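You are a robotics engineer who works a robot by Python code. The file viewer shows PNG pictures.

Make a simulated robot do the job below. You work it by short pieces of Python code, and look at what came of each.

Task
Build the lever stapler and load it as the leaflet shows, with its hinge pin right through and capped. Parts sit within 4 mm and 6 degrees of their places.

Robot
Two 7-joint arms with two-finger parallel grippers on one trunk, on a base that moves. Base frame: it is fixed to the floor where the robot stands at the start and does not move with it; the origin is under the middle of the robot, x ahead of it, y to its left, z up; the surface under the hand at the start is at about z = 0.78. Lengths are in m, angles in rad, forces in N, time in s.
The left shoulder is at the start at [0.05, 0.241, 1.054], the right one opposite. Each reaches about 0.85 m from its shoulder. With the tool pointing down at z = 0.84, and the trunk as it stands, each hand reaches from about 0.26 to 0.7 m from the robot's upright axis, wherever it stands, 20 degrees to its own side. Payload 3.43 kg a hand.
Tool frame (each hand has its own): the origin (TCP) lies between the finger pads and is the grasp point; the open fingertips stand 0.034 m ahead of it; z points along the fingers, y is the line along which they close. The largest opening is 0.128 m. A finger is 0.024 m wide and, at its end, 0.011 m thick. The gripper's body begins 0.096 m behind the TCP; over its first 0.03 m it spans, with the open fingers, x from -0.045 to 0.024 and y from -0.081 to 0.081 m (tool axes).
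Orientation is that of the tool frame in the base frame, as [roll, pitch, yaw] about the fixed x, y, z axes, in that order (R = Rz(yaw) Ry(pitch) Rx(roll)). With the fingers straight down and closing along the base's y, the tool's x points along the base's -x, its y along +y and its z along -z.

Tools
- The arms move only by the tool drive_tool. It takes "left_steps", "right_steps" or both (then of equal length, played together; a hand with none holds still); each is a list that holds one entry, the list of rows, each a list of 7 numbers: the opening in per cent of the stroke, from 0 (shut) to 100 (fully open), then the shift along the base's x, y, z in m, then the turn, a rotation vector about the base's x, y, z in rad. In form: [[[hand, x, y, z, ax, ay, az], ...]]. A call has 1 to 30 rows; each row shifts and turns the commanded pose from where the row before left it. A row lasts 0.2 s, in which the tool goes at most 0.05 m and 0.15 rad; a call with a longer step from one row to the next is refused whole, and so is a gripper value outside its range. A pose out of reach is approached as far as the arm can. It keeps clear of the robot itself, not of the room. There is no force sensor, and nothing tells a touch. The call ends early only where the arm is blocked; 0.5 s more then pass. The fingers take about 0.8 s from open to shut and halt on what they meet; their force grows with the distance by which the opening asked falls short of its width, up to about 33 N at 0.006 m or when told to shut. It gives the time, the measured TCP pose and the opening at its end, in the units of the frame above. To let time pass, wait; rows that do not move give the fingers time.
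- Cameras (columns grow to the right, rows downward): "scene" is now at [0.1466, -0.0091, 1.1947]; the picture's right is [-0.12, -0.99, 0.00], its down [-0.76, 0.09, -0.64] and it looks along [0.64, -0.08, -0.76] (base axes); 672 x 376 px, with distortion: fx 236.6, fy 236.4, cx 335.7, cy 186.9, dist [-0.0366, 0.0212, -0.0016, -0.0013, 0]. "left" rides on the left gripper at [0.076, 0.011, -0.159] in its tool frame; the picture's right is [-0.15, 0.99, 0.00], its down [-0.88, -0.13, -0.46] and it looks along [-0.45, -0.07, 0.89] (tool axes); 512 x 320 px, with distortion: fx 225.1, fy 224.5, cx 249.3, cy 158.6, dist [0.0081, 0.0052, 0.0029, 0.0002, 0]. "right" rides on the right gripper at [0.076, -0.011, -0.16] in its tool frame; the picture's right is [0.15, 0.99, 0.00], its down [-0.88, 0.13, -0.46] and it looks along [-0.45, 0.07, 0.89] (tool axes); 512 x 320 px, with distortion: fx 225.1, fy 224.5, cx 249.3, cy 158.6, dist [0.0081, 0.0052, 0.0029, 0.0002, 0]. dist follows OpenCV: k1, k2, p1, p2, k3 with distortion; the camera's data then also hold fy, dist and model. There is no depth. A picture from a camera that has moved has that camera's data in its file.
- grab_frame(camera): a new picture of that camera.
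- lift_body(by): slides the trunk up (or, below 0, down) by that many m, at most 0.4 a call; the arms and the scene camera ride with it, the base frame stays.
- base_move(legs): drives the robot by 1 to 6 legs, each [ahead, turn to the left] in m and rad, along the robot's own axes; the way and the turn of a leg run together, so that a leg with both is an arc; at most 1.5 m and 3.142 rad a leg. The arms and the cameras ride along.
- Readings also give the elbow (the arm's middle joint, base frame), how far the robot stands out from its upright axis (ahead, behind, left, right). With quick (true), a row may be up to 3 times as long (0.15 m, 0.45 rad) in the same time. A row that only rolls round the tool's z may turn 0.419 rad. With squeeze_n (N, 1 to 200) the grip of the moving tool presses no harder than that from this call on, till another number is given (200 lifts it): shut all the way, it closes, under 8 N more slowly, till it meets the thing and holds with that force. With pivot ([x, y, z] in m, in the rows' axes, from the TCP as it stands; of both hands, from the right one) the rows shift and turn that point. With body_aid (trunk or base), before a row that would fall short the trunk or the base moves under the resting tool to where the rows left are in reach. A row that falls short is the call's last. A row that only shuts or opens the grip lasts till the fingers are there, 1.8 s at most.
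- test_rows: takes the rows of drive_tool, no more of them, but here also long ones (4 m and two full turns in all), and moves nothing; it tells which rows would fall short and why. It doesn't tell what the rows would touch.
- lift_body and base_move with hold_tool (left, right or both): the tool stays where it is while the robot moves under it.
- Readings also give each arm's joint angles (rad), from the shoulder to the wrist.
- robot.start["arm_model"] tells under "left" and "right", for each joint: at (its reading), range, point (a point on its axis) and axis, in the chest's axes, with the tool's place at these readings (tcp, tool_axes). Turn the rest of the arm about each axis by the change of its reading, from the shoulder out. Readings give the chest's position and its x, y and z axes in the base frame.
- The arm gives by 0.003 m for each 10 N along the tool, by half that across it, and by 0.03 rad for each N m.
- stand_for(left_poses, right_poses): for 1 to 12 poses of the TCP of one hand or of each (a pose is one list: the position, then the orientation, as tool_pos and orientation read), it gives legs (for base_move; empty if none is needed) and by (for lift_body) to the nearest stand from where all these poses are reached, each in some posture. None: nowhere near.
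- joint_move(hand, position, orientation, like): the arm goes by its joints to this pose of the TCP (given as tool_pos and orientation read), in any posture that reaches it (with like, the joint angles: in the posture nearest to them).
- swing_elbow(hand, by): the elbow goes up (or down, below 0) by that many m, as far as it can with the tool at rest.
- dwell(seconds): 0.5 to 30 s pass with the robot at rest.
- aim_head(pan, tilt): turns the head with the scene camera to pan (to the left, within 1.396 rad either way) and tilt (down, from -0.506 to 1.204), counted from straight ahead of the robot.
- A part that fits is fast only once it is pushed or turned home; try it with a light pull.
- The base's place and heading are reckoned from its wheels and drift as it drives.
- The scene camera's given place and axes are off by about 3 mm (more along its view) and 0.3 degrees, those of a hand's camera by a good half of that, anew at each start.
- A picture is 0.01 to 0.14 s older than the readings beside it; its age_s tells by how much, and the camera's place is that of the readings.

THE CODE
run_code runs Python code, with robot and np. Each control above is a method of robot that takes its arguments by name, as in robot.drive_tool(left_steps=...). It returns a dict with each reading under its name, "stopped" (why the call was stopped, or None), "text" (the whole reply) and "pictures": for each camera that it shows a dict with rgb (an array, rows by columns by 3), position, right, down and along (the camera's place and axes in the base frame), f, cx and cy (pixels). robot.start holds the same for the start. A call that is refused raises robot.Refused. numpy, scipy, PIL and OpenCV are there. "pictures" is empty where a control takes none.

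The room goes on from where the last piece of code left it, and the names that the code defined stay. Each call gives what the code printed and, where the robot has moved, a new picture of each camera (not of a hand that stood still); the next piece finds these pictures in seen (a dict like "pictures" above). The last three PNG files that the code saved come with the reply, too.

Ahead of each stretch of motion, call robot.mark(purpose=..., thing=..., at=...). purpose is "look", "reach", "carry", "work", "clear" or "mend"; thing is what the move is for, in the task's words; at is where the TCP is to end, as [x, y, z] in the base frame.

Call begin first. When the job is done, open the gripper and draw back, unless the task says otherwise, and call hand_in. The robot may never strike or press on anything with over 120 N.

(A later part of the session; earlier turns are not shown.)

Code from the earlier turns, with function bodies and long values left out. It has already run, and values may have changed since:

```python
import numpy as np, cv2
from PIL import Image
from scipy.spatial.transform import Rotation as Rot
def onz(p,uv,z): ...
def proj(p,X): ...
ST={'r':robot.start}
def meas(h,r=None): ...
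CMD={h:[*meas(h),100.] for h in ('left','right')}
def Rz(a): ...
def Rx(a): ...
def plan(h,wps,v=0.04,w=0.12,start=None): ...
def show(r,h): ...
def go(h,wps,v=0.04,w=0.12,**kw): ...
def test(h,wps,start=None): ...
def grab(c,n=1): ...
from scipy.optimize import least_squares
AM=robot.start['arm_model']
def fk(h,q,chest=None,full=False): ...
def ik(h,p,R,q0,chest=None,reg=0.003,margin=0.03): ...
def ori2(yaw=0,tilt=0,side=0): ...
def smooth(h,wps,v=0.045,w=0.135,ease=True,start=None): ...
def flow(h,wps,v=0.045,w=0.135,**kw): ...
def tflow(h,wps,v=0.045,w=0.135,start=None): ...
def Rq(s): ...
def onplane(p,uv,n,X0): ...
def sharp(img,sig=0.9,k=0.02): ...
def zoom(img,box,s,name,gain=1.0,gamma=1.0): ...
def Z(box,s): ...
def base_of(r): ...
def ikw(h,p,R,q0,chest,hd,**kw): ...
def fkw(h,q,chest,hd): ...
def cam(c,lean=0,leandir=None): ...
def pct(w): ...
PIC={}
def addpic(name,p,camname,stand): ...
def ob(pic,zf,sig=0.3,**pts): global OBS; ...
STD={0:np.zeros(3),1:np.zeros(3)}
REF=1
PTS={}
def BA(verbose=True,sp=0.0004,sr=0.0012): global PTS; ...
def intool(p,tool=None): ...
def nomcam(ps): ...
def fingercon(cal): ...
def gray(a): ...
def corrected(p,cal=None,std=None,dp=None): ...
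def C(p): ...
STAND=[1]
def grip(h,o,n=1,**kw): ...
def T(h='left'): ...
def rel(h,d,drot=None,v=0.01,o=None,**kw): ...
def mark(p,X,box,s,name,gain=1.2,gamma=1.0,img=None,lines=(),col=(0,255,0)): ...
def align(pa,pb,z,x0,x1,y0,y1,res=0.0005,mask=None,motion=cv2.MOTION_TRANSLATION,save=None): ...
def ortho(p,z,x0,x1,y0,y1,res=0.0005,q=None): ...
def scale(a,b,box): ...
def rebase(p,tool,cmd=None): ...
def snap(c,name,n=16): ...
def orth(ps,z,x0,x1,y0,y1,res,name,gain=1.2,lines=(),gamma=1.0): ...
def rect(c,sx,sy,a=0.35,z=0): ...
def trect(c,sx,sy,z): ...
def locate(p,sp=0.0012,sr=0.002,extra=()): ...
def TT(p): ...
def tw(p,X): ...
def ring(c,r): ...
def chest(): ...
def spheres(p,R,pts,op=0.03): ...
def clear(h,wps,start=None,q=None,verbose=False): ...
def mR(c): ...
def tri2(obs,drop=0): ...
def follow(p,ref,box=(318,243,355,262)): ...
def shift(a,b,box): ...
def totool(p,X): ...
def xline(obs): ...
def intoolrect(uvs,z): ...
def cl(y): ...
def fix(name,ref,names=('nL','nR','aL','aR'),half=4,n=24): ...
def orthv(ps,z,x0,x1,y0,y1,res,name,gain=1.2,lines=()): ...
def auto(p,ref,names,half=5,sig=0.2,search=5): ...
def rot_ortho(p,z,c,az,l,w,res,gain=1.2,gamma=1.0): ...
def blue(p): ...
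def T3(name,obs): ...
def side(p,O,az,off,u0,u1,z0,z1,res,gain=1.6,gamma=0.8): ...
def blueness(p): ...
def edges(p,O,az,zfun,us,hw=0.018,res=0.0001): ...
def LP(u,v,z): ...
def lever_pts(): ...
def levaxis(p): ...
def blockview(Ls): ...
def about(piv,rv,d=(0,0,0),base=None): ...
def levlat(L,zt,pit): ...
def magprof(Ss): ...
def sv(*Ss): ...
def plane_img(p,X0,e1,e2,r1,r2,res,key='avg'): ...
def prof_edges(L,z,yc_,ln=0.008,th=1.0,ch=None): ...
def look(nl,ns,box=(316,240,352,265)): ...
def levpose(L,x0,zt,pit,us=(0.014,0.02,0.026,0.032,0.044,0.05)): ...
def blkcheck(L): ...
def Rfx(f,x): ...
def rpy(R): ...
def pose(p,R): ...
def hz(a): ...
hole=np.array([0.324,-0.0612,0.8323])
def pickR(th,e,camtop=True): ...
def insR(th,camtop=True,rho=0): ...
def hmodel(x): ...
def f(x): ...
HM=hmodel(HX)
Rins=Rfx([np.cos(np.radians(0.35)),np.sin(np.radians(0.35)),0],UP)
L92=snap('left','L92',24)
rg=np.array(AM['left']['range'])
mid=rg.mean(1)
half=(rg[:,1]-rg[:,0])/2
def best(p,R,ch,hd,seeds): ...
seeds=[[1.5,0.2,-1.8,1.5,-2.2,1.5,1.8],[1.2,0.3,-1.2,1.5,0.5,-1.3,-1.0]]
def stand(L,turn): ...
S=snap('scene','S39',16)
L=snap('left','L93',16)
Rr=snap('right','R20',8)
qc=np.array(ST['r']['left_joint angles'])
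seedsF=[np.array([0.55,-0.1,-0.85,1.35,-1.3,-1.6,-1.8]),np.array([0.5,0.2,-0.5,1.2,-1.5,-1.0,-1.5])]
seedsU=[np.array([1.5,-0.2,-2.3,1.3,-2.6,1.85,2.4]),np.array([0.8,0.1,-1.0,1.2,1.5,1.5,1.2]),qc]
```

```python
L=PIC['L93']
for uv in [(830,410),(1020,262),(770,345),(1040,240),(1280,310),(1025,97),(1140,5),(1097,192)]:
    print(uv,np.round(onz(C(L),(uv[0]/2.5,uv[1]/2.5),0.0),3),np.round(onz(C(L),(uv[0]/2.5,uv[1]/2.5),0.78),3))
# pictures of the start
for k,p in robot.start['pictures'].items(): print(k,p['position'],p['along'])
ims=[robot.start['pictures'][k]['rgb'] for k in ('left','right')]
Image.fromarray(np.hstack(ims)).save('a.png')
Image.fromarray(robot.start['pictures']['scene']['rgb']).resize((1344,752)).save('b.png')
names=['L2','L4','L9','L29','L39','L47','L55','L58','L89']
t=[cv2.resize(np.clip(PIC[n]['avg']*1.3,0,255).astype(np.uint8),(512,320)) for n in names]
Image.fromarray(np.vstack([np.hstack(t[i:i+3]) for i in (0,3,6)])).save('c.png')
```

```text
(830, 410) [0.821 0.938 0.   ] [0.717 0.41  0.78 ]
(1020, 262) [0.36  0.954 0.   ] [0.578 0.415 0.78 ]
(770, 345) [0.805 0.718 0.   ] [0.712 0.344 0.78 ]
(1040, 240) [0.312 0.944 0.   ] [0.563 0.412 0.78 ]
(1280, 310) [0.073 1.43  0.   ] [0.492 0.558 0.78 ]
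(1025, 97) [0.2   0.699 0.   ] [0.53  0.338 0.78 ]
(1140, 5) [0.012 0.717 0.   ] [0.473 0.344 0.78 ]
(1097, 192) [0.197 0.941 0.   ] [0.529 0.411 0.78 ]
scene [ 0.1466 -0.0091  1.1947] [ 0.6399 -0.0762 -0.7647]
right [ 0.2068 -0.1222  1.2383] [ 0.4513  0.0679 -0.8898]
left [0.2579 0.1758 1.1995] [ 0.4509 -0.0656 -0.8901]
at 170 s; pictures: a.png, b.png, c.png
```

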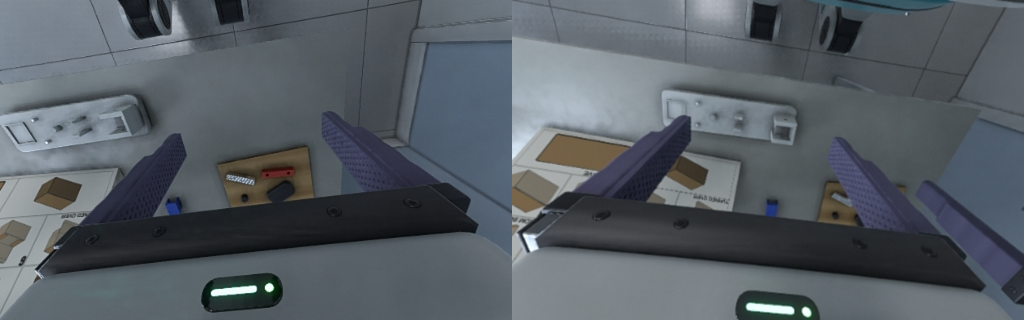

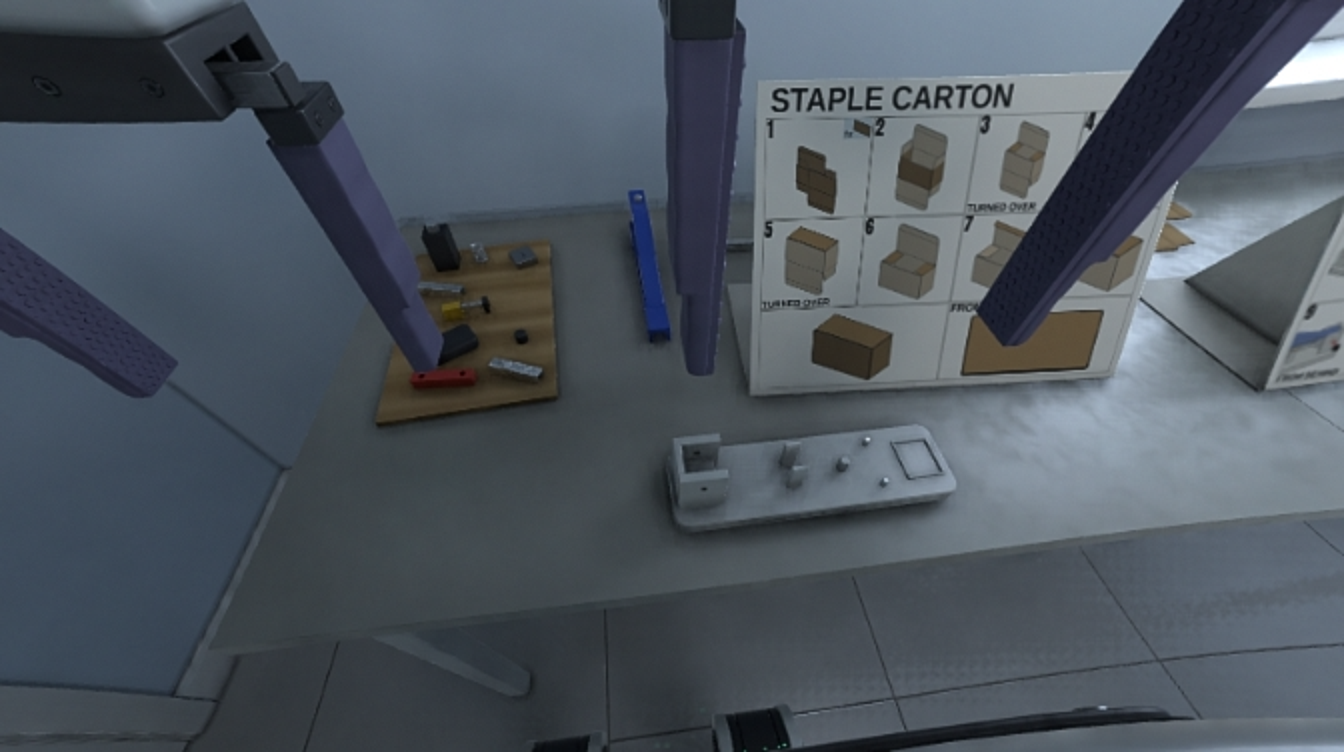

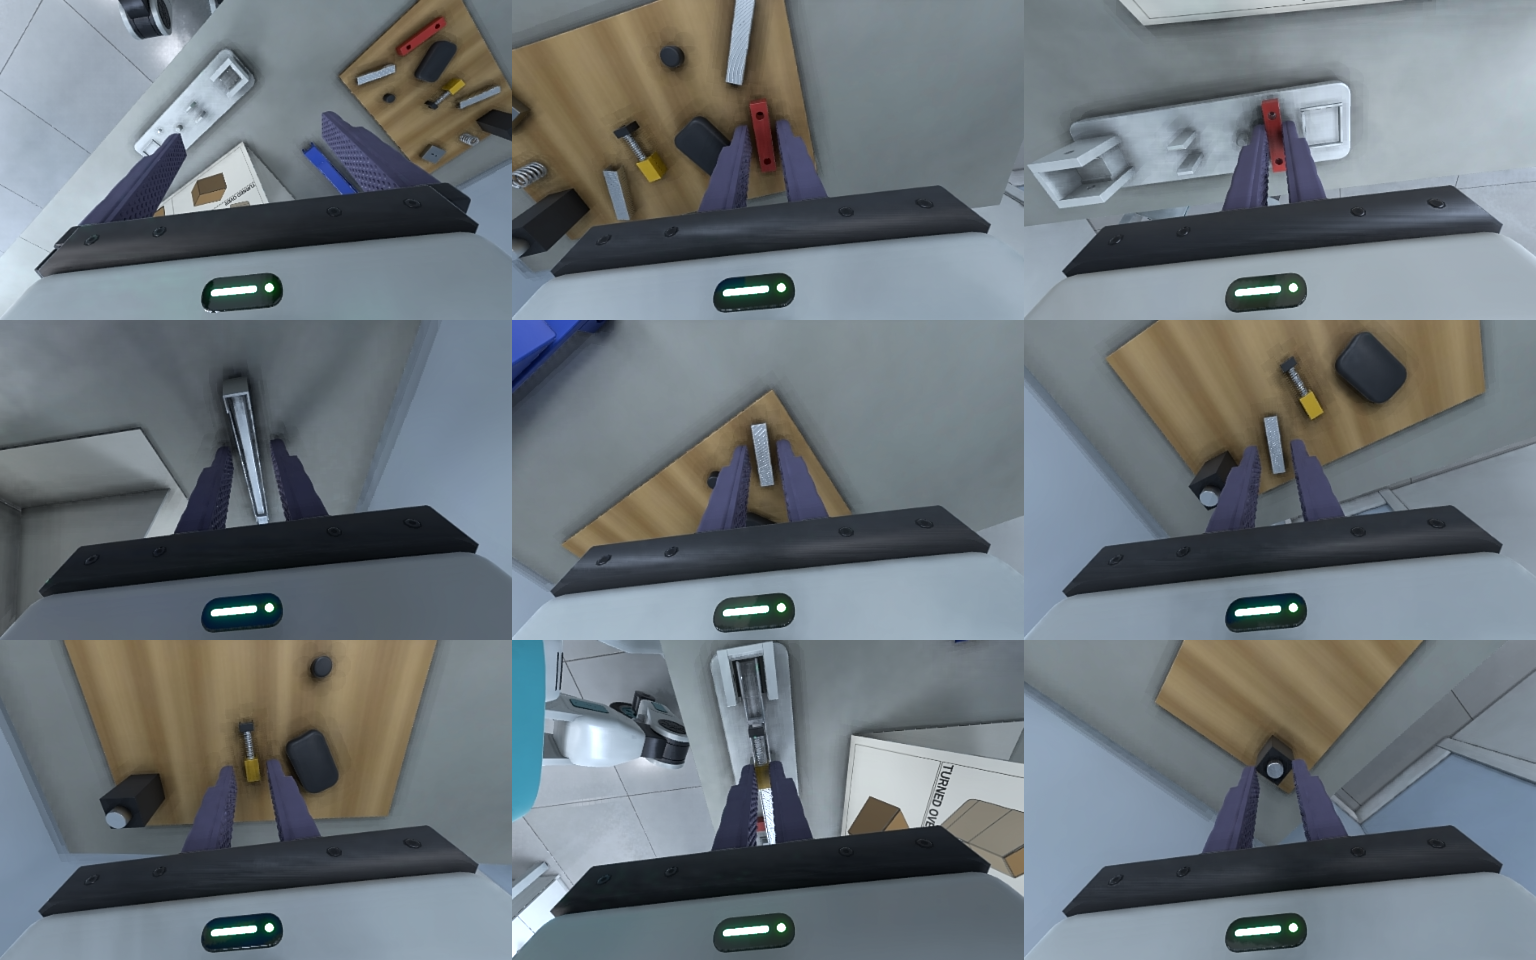

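```python
for L_,tn in ((0.38,0),(0.40,-10)):
    ch,hd=stand(L_,tn)
    m,qt=best((0.20,-0.0612,0.838),Rins,ch,hd,seedsF); print(m,np.round(qt,2),ch)
    for s in np.linspace(0,1,11):
        q=qc+(qt-qc)*s; p,R,pts=fkw('left',q,ch,hd); print(round(s,1),np.round(p,3),'tip',np.round(p+R[:,2]*0.09,3),'z',np.round(R[:,2],2),'x',np.round(R[:,0],2),'elb',np.round(pts[3],2))
    # scene camera view
    Rb=Rz(np.degrees(hd)); print('scene cam approx',ch+Rb@np.array([0.14,0,0.14]))
print(PIC['S39']['position'])
```

```text
0.2341660001411645 [ 0.5  -0.17 -0.98  1.37 -1.25 -1.62 -1.78] [-0.2953  0.2061  1.0547]
0.0 [0.413 0.449 0.953] tip [0.413 0.449 0.863] z [-0. -0. -1.] x [-0.64 -0.77  0.  ] elb [0.14 0.54 1.1 ]
0.1 [0.471 0.323 0.929] tip [0.491 0.309 0.842] z [ 0.22 -0.15 -0.96] x [-0.76 -0.65 -0.07] elb [0.16 0.5  1.09]
0.2 [0.49  0.181 0.907] tip [0.52  0.146 0.83 ] z [ 0.33 -0.39 -0.86] x [-0.84 -0.54 -0.09] elb [0.18 0.46 1.07]
0.3 [0.468 0.042 0.894] tip [ 0.5   -0.015  0.832] z [ 0.35 -0.64 -0.69] x [-0.9  -0.44 -0.04] elb [0.19 0.42 1.04]
0.4 [ 0.418 -0.075  0.895] tip [ 0.446 -0.151  0.855] z [ 0.3  -0.84 -0.44] x [-0.93 -0.36  0.06] elb [0.19 0.38 1.  ]
0.5 [ 0.358 -0.157  0.91 ] tip [ 0.383 -0.242  0.896] z [ 0.28 -0.95 -0.15] x [-0.93 -0.3   0.21] elb [0.18 0.34 0.96]
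0.6 [ 0.307 -0.198  0.931] tip [ 0.336 -0.282  0.943] z [ 0.33 -0.93  0.14] x [-0.88 -0.25  0.4 ] elb [0.15 0.31 0.92]
0.7 [ 0.274 -0.202  0.944] tip [ 0.317 -0.274  0.975] z [ 0.48 -0.81  0.34] x [-0.76 -0.2   0.61] elb [0.12 0.29 0.88]
0.8 [ 0.256 -0.174  0.936] tip [ 0.32  -0.227  0.972] z [ 0.71 -0.58  0.4 ] x [-0.57 -0.14  0.81] elb [0.08 0.26 0.84]
0.9 [ 0.238 -0.124  0.898] tip [ 0.32  -0.151  0.922] z [ 0.91 -0.3   0.27] x [-0.31 -0.07  0.95] elb [0.03 0.25 0.81]
1.0 [ 0.2   -0.061  0.838] tip [ 0.29  -0.061  0.838] z [1.   0.01 0.  ] x [-0.  0.  1.] elb [-0.03  0.23  0.79]
scene cam approx [-0.1792  0.128   1.1947]
0.25500263670360157 [ 0.49 -0.15 -0.84  1.36 -1.32 -1.65 -1.79] [-0.2908  0.2451  1.0547]
0.0 [0.449 0.361 0.953] tip [0.449 0.361 0.863] z [-0. -0. -1.] x [-0.77 -0.64  0.  ] elb [0.2 0.5 1.1]
0.1 [0.486 0.227 0.933] tip [0.504 0.209 0.846] z [ 0.2  -0.19 -0.96] x [-0.86 -0.51 -0.07] elb [0.21 0.46 1.09]
0.2 [0.482 0.083 0.917] tip [0.507 0.042 0.84 ] z [ 0.28 -0.45 -0.85] x [-0.92 -0.39 -0.09] elb [0.22 0.41 1.07]
0.3 [ 0.441 -0.05   0.91 ] tip [ 0.463 -0.114  0.851] z [ 0.25 -0.71 -0.66] x [-0.96 -0.29 -0.05] elb [0.22 0.37 1.04]
0.4 [ 0.376 -0.154  0.918] tip [ 0.392 -0.235  0.882] z [ 0.18 -0.9  -0.39] x [-0.98 -0.22  0.04] elb [0.21 0.33 1.  ]
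0.5 [ 0.31  -0.221  0.939] tip [ 0.323 -0.309  0.931] z [ 0.15 -0.99 -0.09] x [-0.97 -0.16  0.19] elb [0.2  0.3  0.96]
0.6 [ 0.262 -0.247  0.963] tip [ 0.281 -0.333  0.982] z [ 0.22 -0.95  0.21] x [-0.91 -0.12  0.39] elb [0.17 0.28 0.92]
0.7 [ 0.239 -0.237  0.975] tip [ 0.276 -0.311  1.011] z [ 0.41 -0.82  0.41] x [-0.79 -0.09  0.61] elb [0.13 0.26 0.88]
0.8 [ 0.235 -0.198  0.959] tip [ 0.295 -0.252  0.998] z [ 0.67 -0.6   0.44] x [-0.59 -0.07  0.81] elb [0.09 0.24 0.84]
0.9 [ 0.23  -0.137  0.91 ] tip [ 0.311 -0.165  0.936] z [ 0.9  -0.32  0.29] x [-0.32 -0.04  0.95] elb [0.04 0.24 0.81]
1.0 [ 0.2   -0.061  0.838] tip [ 0.29  -0.061  0.838] z [1.   0.01 0.  ] x [-0.  0.  1.] elb [-0.02  0.23  0.79]
scene cam approx [-0.19    0.148   1.1947]
[ 0.1525 -0.0483  1.1942]
at 170 s; pictures: none, as the robot has not moved
```

```python
robot.mark(purpose='carry',thing='hinge pin',at=[0.20,-0.061,0.838])
r=robot.base_move(legs=[[-0.38,0.0]]); ST['r']=r
print(r['text'])
```

```text
t: 172.2
left_tool_pos: [0.4176, 0.4453, 0.9541]
left_orientation: [3.141, 0.002, -2.268]
left_opening: 0.0147
left_joint angles: [1.927, 1.19, -1.627, 1.007, -1.609, 1.873, -1.873]
left_elbow: [0.1468, 0.5373, 1.1016]
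right_tool_pos: [-0.2649, -0.2989, 0.9494]
right_orientation: [3.141, -0.178, -0.326]
right_opening: 0.128
right_joint angles: [0.508, 2.267, -0.401, 2.25, -0.976, 1.185, 0.035]
right_elbow: [-0.5819, -0.1852, 1.2317]
trunk travel left (down, up): [-0.227, 0.174]
robot x, y, heading: [-0.2863, 0.2012, -0.592]
stands out: [0.52, 0.28, 0.643, 0.554]
chest position: [-0.2908, 0.2029, 1.0552]
chest axes: [[0.8303, -0.5574, 0.0002], [0.5574, 0.8303, 0.0], [-0.0002, 0.0001, 1.0]]
head pan, tilt: [0.548, 0.901]
at 172 s; pictures: scene, right, left
```

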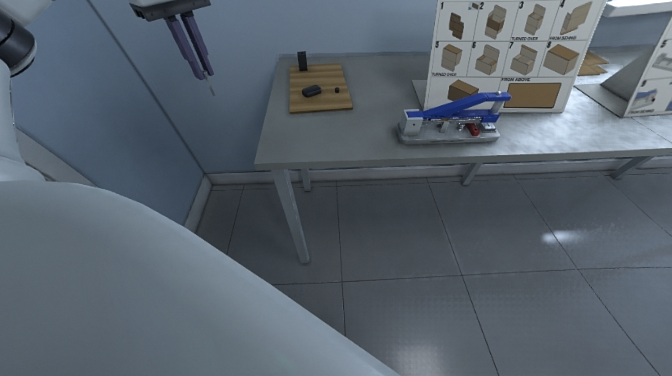

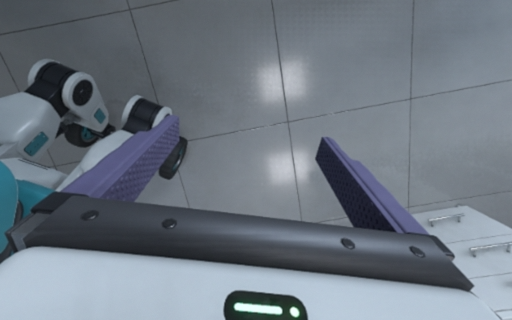

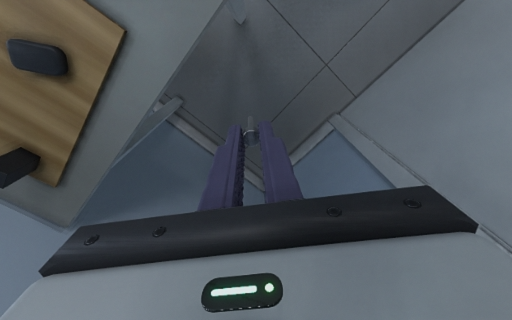

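```python
STAND[0]=2; STD[2]=np.zeros(3)
t,R=meas('left'); print(t,rpy(R))
CMD['left']=[np.array([0.4172,0.4446,0.9546]),Rz(0.17)@CMD['left'][1],CMD['left'][2]]
print(CMD['left'][0],rpy(CMD['left'][1]),CMD['left'][2])
S=snap('scene','S40',32); S['sh']=sharp(S['avg'],0.55,0.03)
pts=[PTS[k] for k in ['blk_bn','blk_bf','blk_fn','blk_ff','rN','lfc','bc1','bc2','b_nr','b_nl','cap','hA','hC']]+[hole]
mark(S,pts,(392,84,522,150),10,'a.png',1.2)
mark(S,pts,(280,44,400,120),10,'b.png',1.3)
ch,hd=chest(); qc=np.array(ST['r']['left_joint angles'])
pT=np.array([0.20,-0.0612,0.838])
m,qt=best(pT,Rins,ch,hd,seedsF); print(m,qt)
N=14
def cost(x):
    Q=np.vstack([qc,x.reshape(N-1,7),qt]); F=[fkw('left',q,ch,hd) for q in Q]
    P=np.array([f[0] for f in F]); RR=Rot.from_matrix(np.array([f[1] for f in F]))
    tip=np.array([f[0]+0.09*f[1][:,2] for f in F])
    r=[np.diff(Q,axis=0).ravel()*0.35,np.diff(P,axis=0).ravel()*8,(RR[1:]*RR[:-1].inv()).as_rotvec().ravel()*1.2,np.diff(Q,2,axis=0).ravel()*1.0]
    r.append(10*np.clip(0.86-tip[:,2],0,None)*np.clip((tip[:,0]-0.29)/0.02,0,1))
    r.append(np.clip(np.abs(Q-mid)-(half-0.22),0,None).ravel()*2)
    return np.concatenate(r)
x0=np.array([qc+(qt-qc)*s for s in np.linspace(0,1,N+1)[1:-1]]).ravel()
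s=least_squares(cost,x0,max_nfev=25); Q=np.vstack([qc,s.x.reshape(N-1,7),qt])
for q in Q:
    p,R,pp=fkw('left',q,ch,hd); print(np.round(q,2),np.round(p,3),'tip',np.round(p+R[:,2]*0.09,3),'z',np.round(R[:,2],2),'x',np.round(R[:,0],2))
```

```text
[0.4176 0.4453 0.9541] [3.141, 0.0020000000000000018, -2.268]
[0.4172 0.4446 0.9546] [-3.141592653589793, 0.0, -2.2659609678642383] 0
0.23415081746819122 [ 0.4843 -0.1673 -0.9819  1.3857 -1.2649 -1.6248 -1.7868]
[ 1.93  1.19 -1.63  1.01 -1.61  1.87 -1.87] [0.418 0.445 0.954] tip [0.418 0.445 0.864] z [ 0.  0. -1.] x [-0.65 -0.76 -0.  ]
[ 1.86  1.32 -1.54  1.2  -1.45  1.72 -1.73] [0.408 0.408 0.946] tip [0.415 0.388 0.858] z [ 0.07 -0.22 -0.97] x [-0.61 -0.78  0.13]
[ 1.76  1.44 -1.48  1.38 -1.31  1.51 -1.61] [0.396 0.371 0.939] tip [0.409 0.334 0.858] z [ 0.14 -0.42 -0.9 ] x [-0.58 -0.77  0.27]
[ 1.63  1.55 -1.44  1.55 -1.18  1.24 -1.52] [0.383 0.335 0.93 ] tip [0.402 0.283 0.859] z [ 0.2  -0.57 -0.8 ] x [-0.54 -0.74  0.4 ]
[ 1.48  1.63 -1.41  1.7  -1.07  0.94 -1.48] [0.37  0.298 0.92 ] tip [0.394 0.235 0.859] z [ 0.27 -0.69 -0.67] x [-0.5  -0.69  0.52]
[ 1.32  1.67 -1.4   1.85 -0.98  0.6  -1.46] [0.357 0.261 0.909] tip [0.387 0.191 0.861] z [ 0.34 -0.77 -0.54] x [-0.46 -0.63  0.62]
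[ 1.15  1.66 -1.39  1.98 -0.89  0.25 -1.48] [0.344 0.223 0.899] tip [0.381 0.15  0.863] z [ 0.41 -0.82 -0.4 ] x [-0.43 -0.56  0.71]
[ 1.    1.59 -1.37  2.08 -0.83 -0.1  -1.52] [0.329 0.186 0.889] tip [0.374 0.112 0.865] z [ 0.5  -0.83 -0.26] x [-0.39 -0.49  0.78]
[ 0.86  1.46 -1.35  2.15 -0.8  -0.45 -1.57] [0.314 0.149 0.879] tip [0.367 0.077 0.867] z [ 0.59 -0.8  -0.14] x [-0.35 -0.41  0.84]
[ 0.74  1.26 -1.31  2.17 -0.8  -0.76 -1.64] [0.298 0.113 0.871] tip [0.359 0.047 0.868] z [ 0.68 -0.73 -0.03] x [-0.32 -0.33  0.89]
[ 0.65  1.   -1.27  2.13 -0.84 -1.03 -1.71] [0.281 0.077 0.863] tip [0.35  0.02  0.868] z [ 0.77 -0.63  0.06] x [-0.27 -0.25  0.93]
[ 0.57  0.72 -1.22  2.03 -0.92 -1.25 -1.78] [0.263 0.041 0.857] tip [ 0.34  -0.004  0.866] z [ 0.86 -0.5   0.11] x [-0.22 -0.18  0.96]
[ 0.52  0.42 -1.17  1.87 -1.03 -1.41 -1.82] [0.244 0.006 0.851] tip [ 0.328 -0.025  0.862] z [ 0.93 -0.34  0.12] x [-0.16 -0.11  0.98]
[ 0.5   0.13 -1.09  1.65 -1.15 -1.53 -1.82] [ 0.224 -0.029  0.847] tip [ 0.312 -0.044  0.855] z [ 0.98 -0.17  0.09] x [-0.1  -0.04  0.99]
[ 0.48 -0.17 -0.98  1.39 -1.26 -1.62 -1.79] [ 0.2   -0.061  0.838] tip [ 0.29  -0.061  0.838] z [1.   0.01 0.  ] x [-0.  0.  1.]
at 172 s; pictures: a.png, b.png
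```

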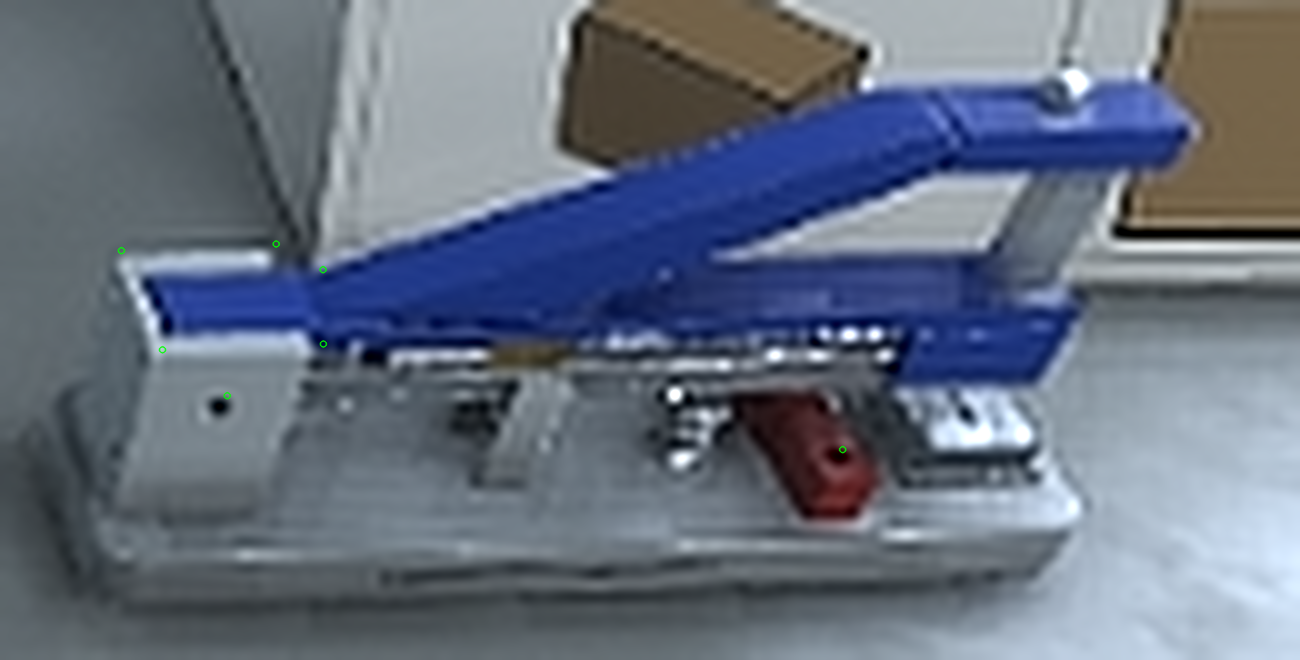

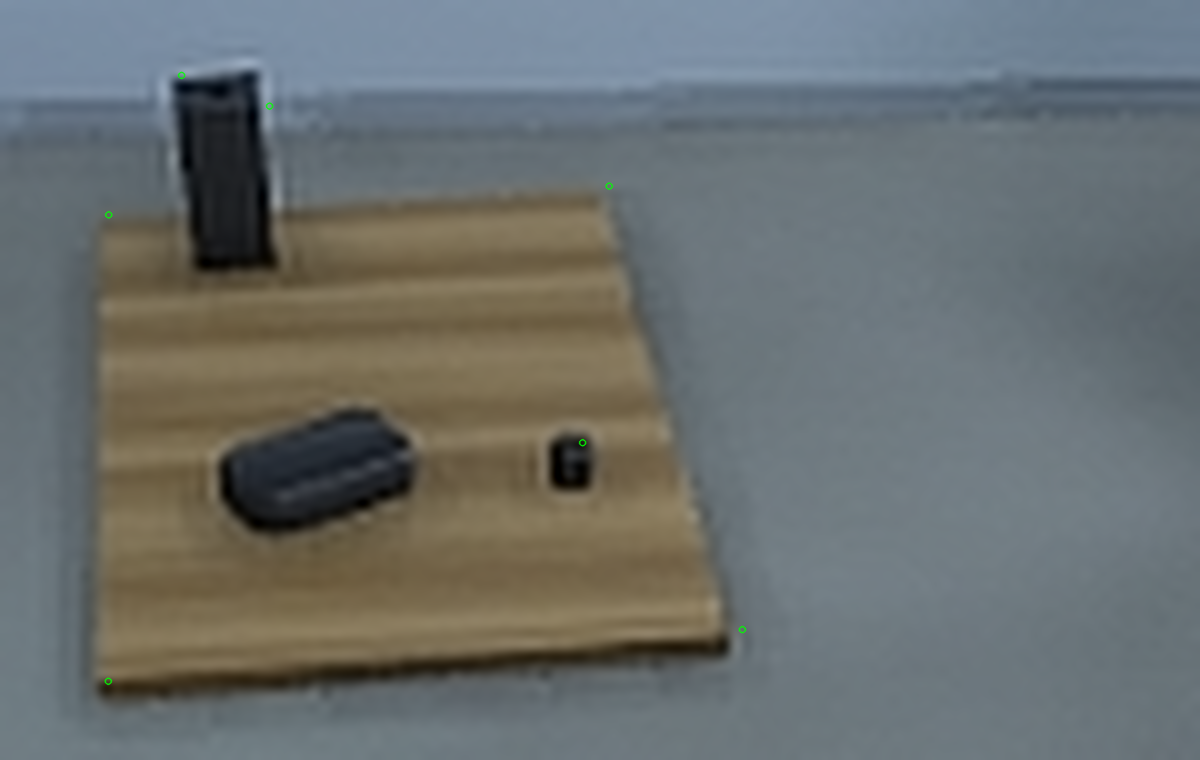

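```python
wps=[]
for i,q in enumerate(Q[1:],1):
    p,R,pp=fkw('left',q,ch,hd); s_=i/N
    p=p+np.array([-0.03,0,0.01])*np.sin(np.pi*s_**1.6)
    wps.append((p,R,None))
wps[-1]=(pT,Rins,None)
for w in wps: print(np.round(w[0],3),np.round(w[0]+0.09*w[1][:,2],3))
t=tflow('left',wps+[(np.array([0.295,-0.0612,0.832]),Rins,None)])
print(t['text'])
print(t.keys())
qq=clear('left',wps,verbose=True)
```

```text
[0.407 0.408 0.946] [0.414 0.388 0.859]
[0.392 0.371 0.94 ] [0.405 0.334 0.859]
[0.376 0.335 0.933] [0.394 0.283 0.861]
[0.358 0.298 0.924] [0.382 0.235 0.864]
[0.34  0.261 0.915] [0.37  0.191 0.866]
[0.322 0.223 0.906] [0.359 0.15  0.87 ]
[0.304 0.186 0.897] [0.349 0.112 0.874]
[0.286 0.149 0.889] [0.339 0.077 0.877]
[0.268 0.113 0.881] [0.329 0.047 0.878]
[0.252 0.077 0.873] [0.321 0.02  0.878]
[0.238 0.041 0.865] [ 0.315 -0.004  0.875]
[0.225 0.006 0.858] [ 0.309 -0.025  0.868]
[ 0.214 -0.029  0.851] [ 0.302 -0.044  0.859]
[ 0.2   -0.061  0.838] [ 0.29  -0.061  0.838]
24 rows
every row is in reach
every row is in reach
dict_keys(['stopped', 'text', 'every row is in reach', 'pictures'])
0 [0.4145 0.4329 0.9516] [ 1.92  1.23 -1.6   1.07 -1.55  1.83 -1.82] 0.0 0.531 body
1 [0.4086 0.4128 0.9472] [ 1.89  1.31 -1.58  1.18 -1.46  1.74 -1.74] 0.0 0.53 body
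2 [0.4009 0.3919 0.9436] [ 1.87  1.38 -1.57  1.29 -1.37  1.62 -1.66] 0.0 0.51 finger
3 [0.3916 0.3702 0.9401] [ 1.84  1.46 -1.57  1.4  -1.29  1.49 -1.59] 0.0 0.488 finger
4 [0.3814 0.3475 0.9356] [ 1.82  1.53 -1.58  1.52 -1.22  1.34 -1.53] 0.0 0.465 finger
5 [0.3705 0.3238 0.9303] [ 1.79  1.6  -1.61  1.63 -1.16  1.16 -1.48] 0.0 0.442 finger
6 [0.3589 0.2992 0.9244] [ 1.77  1.65 -1.66  1.75 -1.11  0.97 -1.44] 0.0 0.419 finger
7 [0.3466 0.2739 0.9181] [ 1.74  1.7  -1.72  1.87 -1.09  0.76 -1.39] 0.0 0.396 finger
8 [0.3339 0.2478 0.9118] [ 1.7   1.72 -1.78  1.98 -1.1   0.53 -1.33] 0.0 0.374 finger
9 [0.321  0.2212 0.9056] [ 1.64  1.72 -1.83  2.08 -1.19  0.27 -1.2 ] 0.0 0.353 finger
10 [0.3078 0.1943 0.8993] [ 0.93  1.67 -1.29  2.16 -0.62 -0.07 -1.72] 0.0005 0.333 finger
11 [0.2945 0.1673 0.8932] [ 0.89  1.58 -1.33  2.23 -0.69 -0.34 -1.67] 0.0 0.314 finger
12 [0.2815 0.1405 0.8871] [ 0.83  1.45 -1.36  2.27 -0.73 -0.59 -1.67] 0.0 0.296 finger
13 [0.2689 0.1142 0.8811] [ 0.78  1.28 -1.38  2.28 -0.76 -0.84 -1.7 ] 0.0 0.281 finger
14 [0.2572 0.0886 0.8754] [ 0.73  1.1  -1.38  2.25 -0.8  -1.06 -1.74] 0.0 0.267 finger
15 [0.2465 0.0638 0.8699] [ 0.69  0.9  -1.38  2.18 -0.85 -1.24 -1.77] 0.0 0.256 finger
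16 [0.237  0.0397 0.8646] [ 0.67  0.71 -1.37  2.09 -0.9  -1.39 -1.78] 0.0 0.246 finger
17 [0.2284 0.0161 0.8596] [ 0.65  0.53 -1.35  1.97 -0.94 -1.52 -1.79] 0.0 0.238 finger
18 [ 0.2207 -0.007   0.8552] [ 0.65  0.35 -1.33  1.83 -0.97 -1.63 -1.78] 0.0 0.232 finger
19 [ 0.2133 -0.0296  0.8505] [ 0.66  0.18 -1.3   1.66 -0.99 -1.72 -1.75] 0.0 0.227 finger
20 [ 0.2047 -0.0509  0.8429] [ 0.67  0.01 -1.25  1.49 -0.99 -1.8  -1.72] 0.0 0.225 finger
21 [ 0.2    -0.0612  0.838 ] [ 0.68 -0.07 -1.23  1.39 -0.99 -1.83 -1.69] 0.0 0.225 finger
leaflet clearance (0.22463569544066464, 'finger', 21) lowest (np.float64(0.759431827134279), 'forearm', 19) q end [ 0.68 -0.07 -1.23  1.39 -0.99 -1.83 -1.69] elbow [0.0276 0.2306 0.8199]
at 172 s; pictures: scene
```

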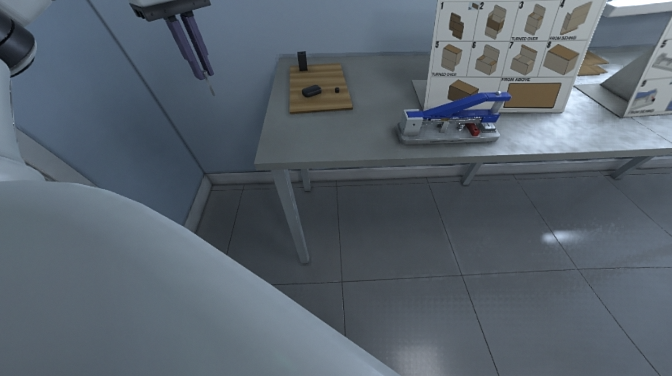

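```python
pT=np.array([0.21,-0.060,0.834])
wps[-1]=(pT,Rins,None)
t=tflow('left',wps+[(np.array([0.295,-0.060,0.832]),Rins,None)])
if 'every row' in t['text']:
    robot.mark(purpose='carry',thing='hinge pin',at=pT.tolist())
    r=flow('left',wps)
    print(r['text'])
    L=snap('left','L94',32); S=snap('scene','S41',32); S['sh']=sharp(S['avg'],0.55,0.03)
    zoom(L['sh'],(190,60,310,160),10,'a.png',1.2)
    zoom(S['sh'],(350,95,450,165),12,'b.png',1.2)
```

```text
24 rows
every row is in reach
left t 178.4 pos [ 0.2107 -0.0594  0.8326] err(mm) [ 0.7  0.6 -1.4] rot err(deg) [ 0.09 -0.04  0.03] open 0.0147 stopped None
  joints [0.429, -0.199, -0.887, 1.368, -1.347, -1.531, -1.789] elbow [-0.0434, 0.2352, 0.7849] chest [-0.2911, 0.2032, 1.0552]
t: 178.4
left_tool_pos: [0.2107, -0.0594, 0.8326]
left_orientation: [-1.143, -1.569, -1.992]
left_opening: 0.0147
left_joint angles: [0.429, -0.199, -0.887, 1.368, -1.347, -1.531, -1.789]
left_elbow: [-0.0434, 0.2352, 0.7849]
right_tool_pos: [-0.2653, -0.2986, 0.9492]
right_orientation: [3.141, -0.178, -0.326]
right_opening: 0.128
right_joint angles: [0.508, 2.267, -0.401, 2.25, -0.977, 1.185, 0.035]
right_elbow: [-0.5827, -0.1822, 1.2328]
left joints allow a turn about the tool's z of: [1.222, -0.524]
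trunk travel left (down, up): [-0.227, 0.174]
robot x, y, heading: [-0.2868, 0.2015, -0.592]
stands out: [0.601, 0.28, 0.301, 0.554]
chest position: [-0.2911, 0.2032, 1.0552]
chest axes: [[0.8303, -0.5573, 0.0], [0.5573, 0.8303, -0.0001], [0.0001, 0.0001, 1.0]]
head pan, tilt: [0.548, 0.901]
at 178 s; pictures: scene, left, a.png, b.png
```

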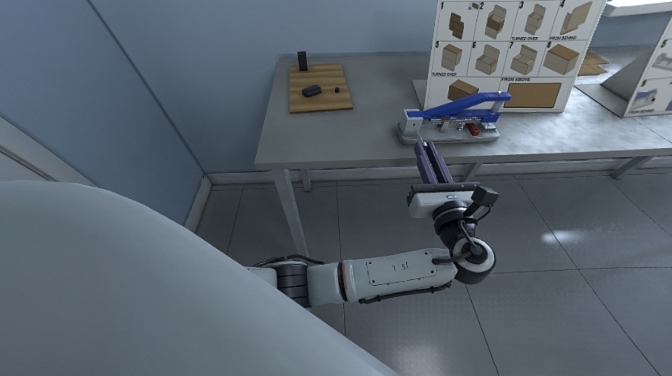

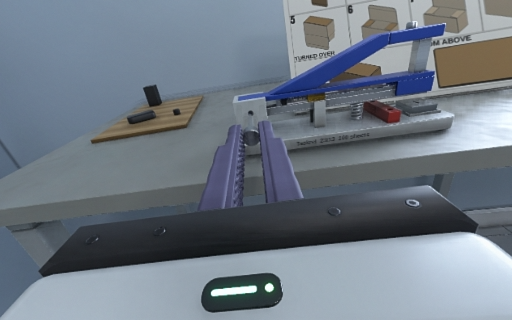

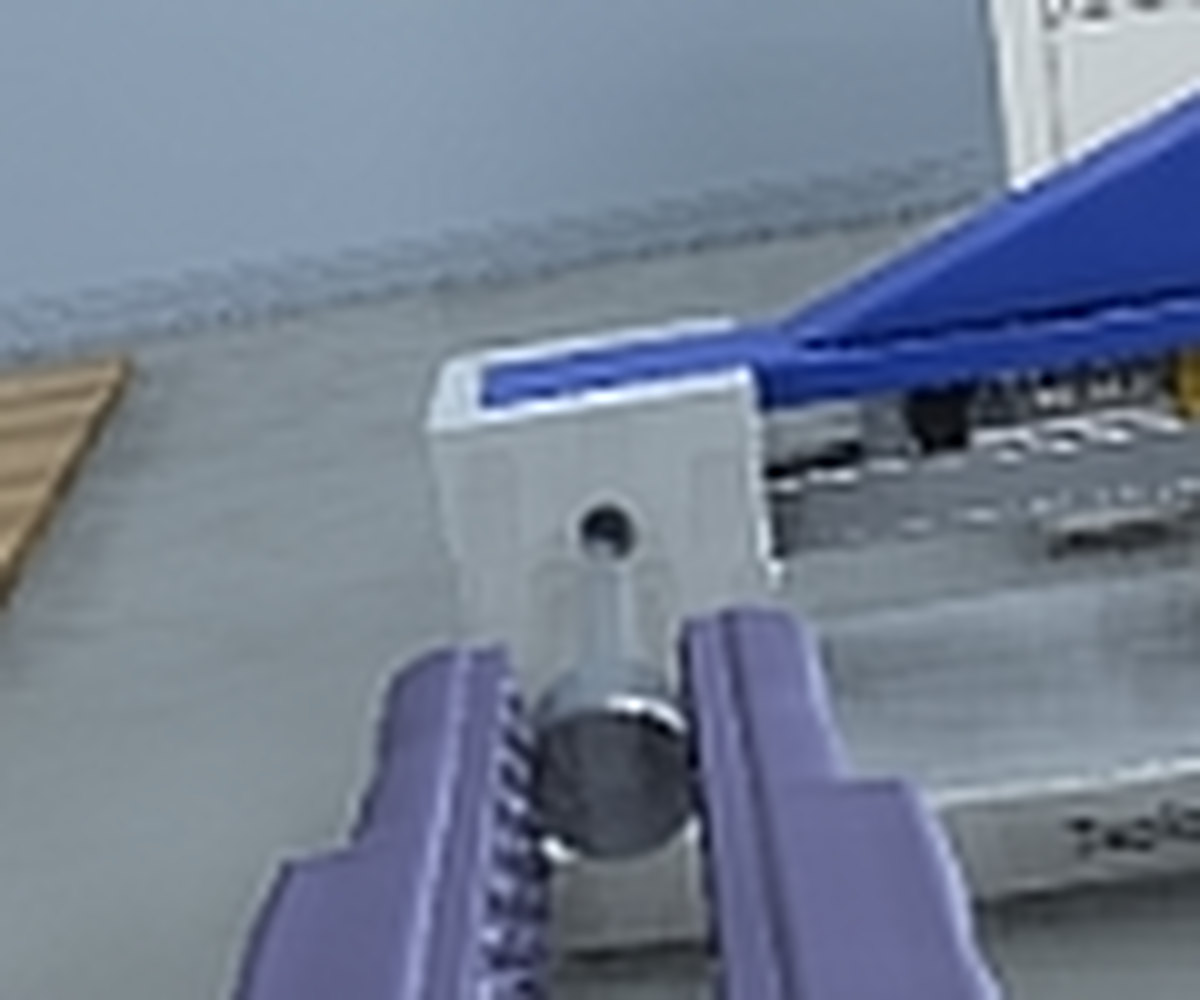

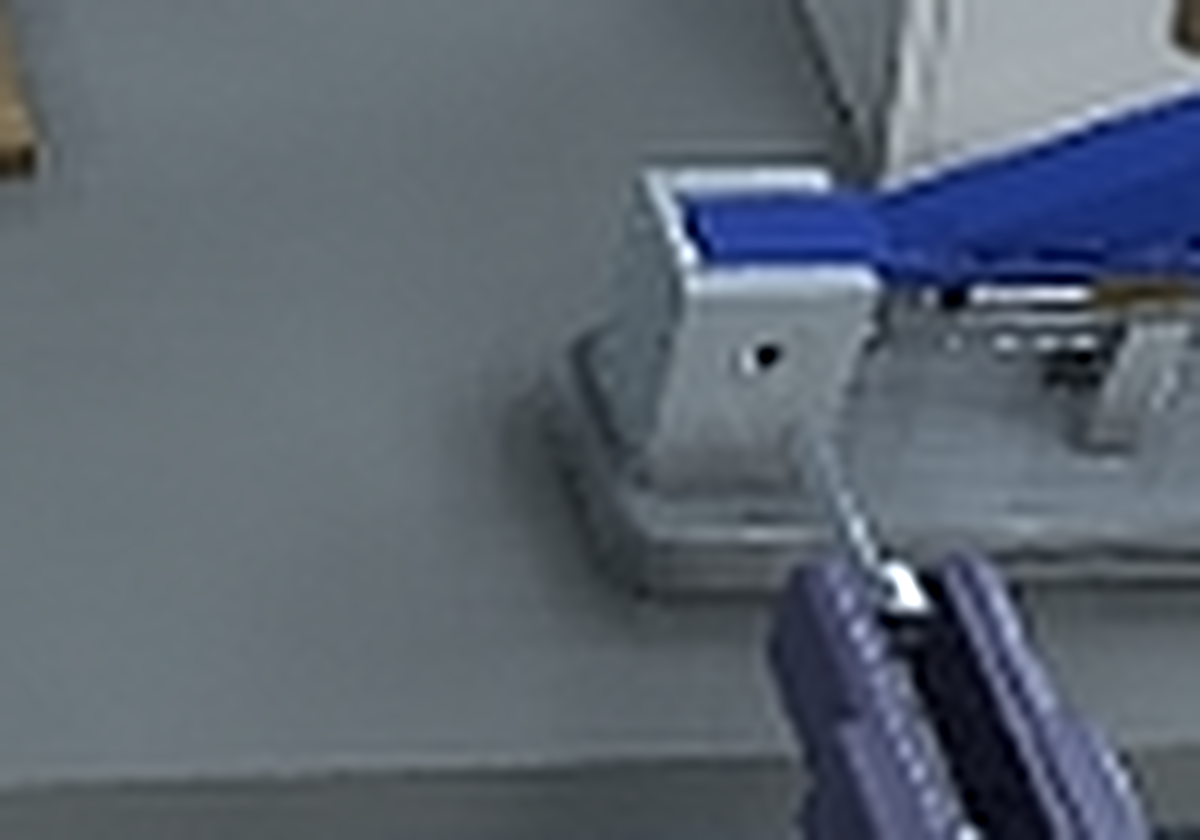

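```python
L=PIC['L94']
zoom(L['sh'],(225,15,465,155),6,'a.png',1.15)
pts=[PTS[k] for k in ['blk_bn','blk_bf','blk_fn','blk_ff','rN','lfc','bc1','b_nr','b_nl','cap','hA','hC','nR','aR','aR2']]+[hole]
axis=[tw(L,[0,0,z])[0] for z in (0.026,0.037,0.092,0.114)]
mark(L,pts+axis,(226,88,276,150),20,'b.png',1.15)
mark(L,pts,(90,60,470,160),4,'c.png',1.15)
```

```text
at 178 s; pictures: a.png, b.png, c.png
```

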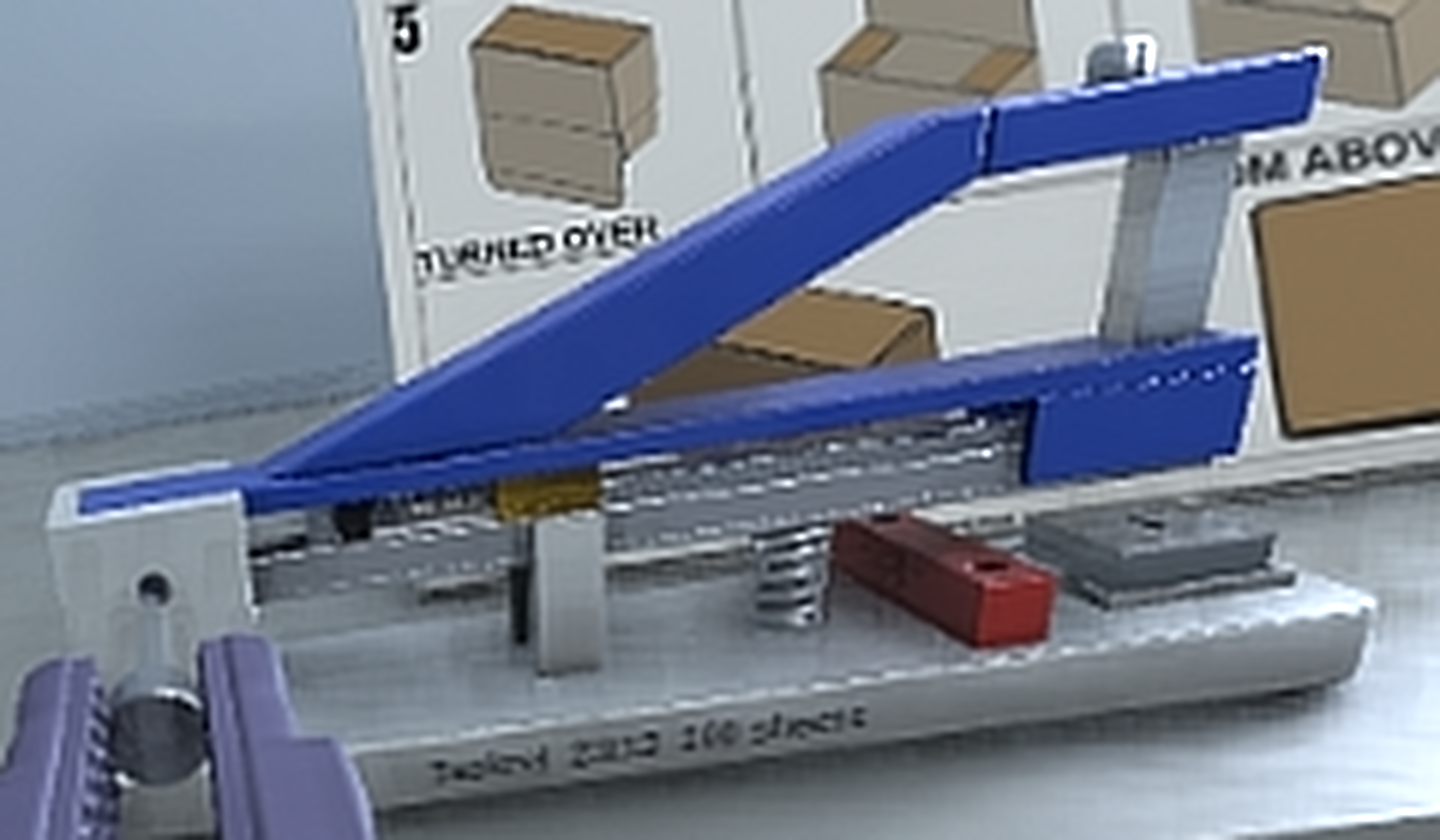

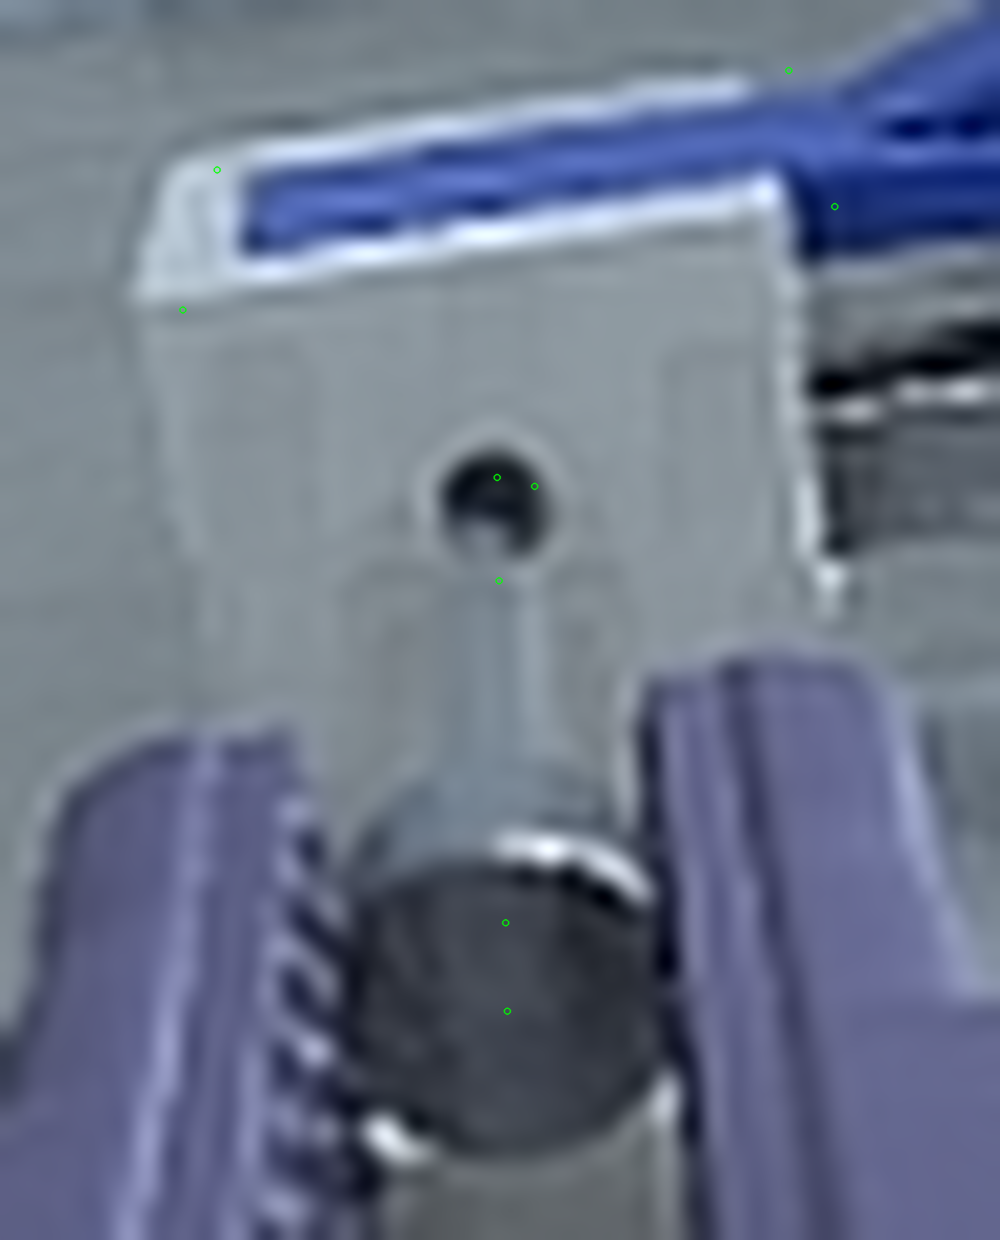

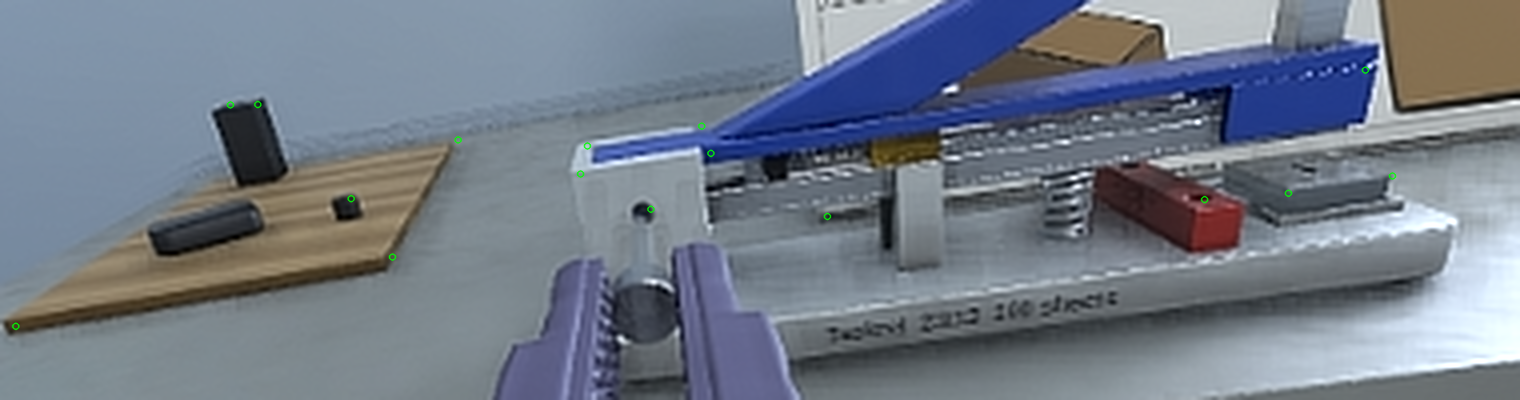

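```python
L=PIC['L94']
zf=Z((226,88),20)
ob('L94',zf,sig=0.3,blk_bn=(137,300),blk_fn=(783,200),blk_bf=(175,165),blk_ff=(748,82))
zc=Z((90,60),4)
ob('L94',zc,sig=0.6,bc1=(452,146),b_nr=(386,262),rN=(1200,201))
locate(L,sp=0.004,sr=0.005)
hp=onplane(C(L),zf(496,507),[1,0,0],[0.3242,0,0]); print('hole world',hp,'tool',totool(L,hp))
for n in ('blk_bn','blk_fn'): print(n,totool(L,PTS[n]))
print('rim',[np.round(onplane(C(L),zf(*uv),[1,0,0],[0.3242,0,0]),4) for uv in [(440,503),(552,503),(495,448)]])
a=zoom(PIC['L93']['sh'],(236,104,266,150),20,'a.png',2.5,0.8); b=zoom(L['sh'],(236,104,266,150),20,'a.png',1.3,1.3)
Image.fromarray(np.hstack([a,b])).save('a.png')
Tq=T('left')
for z in (0.08,0.085,0.09,0.095): print(z,(proj(Tq,[[0,0,z],[0.0028,0,z],[0,0.0028,z],[0,-0.0028,z]])-[236,104]+0.5)*20)
print(np.degrees(Rot.from_matrix(TT(L)[1]@Rins.T).as_rotvec()))
```

```text
L94 dp [ 1.9  -2.57 -2.07] [-0.09 -0.53 -0.08] res [[-0.18, 0.29], [0.32, 0.12], [-0.05, 0.31], [0.03, -0.5], [0.41, -0.4], [-0.3, -0.65], [-0.4, -0.37]]
  true TCP [ 0.2124 -0.0623  0.8309] cmd [ 0.21  -0.06   0.834] t2 [ 0.2108 -0.0606  0.8347]
hole world [ 0.3242 -0.0615  0.8308] tool [[-0.0013 -0.0002  0.1118]]
blk_bn [[ 0.0143 -0.0202  0.1119]]
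blk_fn [[0.0145 0.0199 0.1122]]
rim [array([ 0.3242, -0.0581,  0.8315]), array([ 0.3242, -0.0649,  0.8305]), array([ 0.3242, -0.0619,  0.8344])]
0.08 [[300.3488 324.0047]
 [293.0063 275.6371]
 [350.3414 316.8187]
 [250.4315 331.1815]]
0.085 [[299.8317 297.0329]
 [292.6159 249.3815]
 [348.9484 289.9529]
 [250.7877 304.104 ]]
0.09 [[299.3325 270.9894]
 [292.2391 224.0339]
 [347.6034 264.0124]
 [251.1318 277.9576]]
0.095 [[298.8503 245.8269]
 [291.8751 199.5479]
 [346.304  238.9501]
 [251.4643 252.6952]]
[-0.0004 -0.588  -0.0584]
at 178 s; pictures: a.png
```

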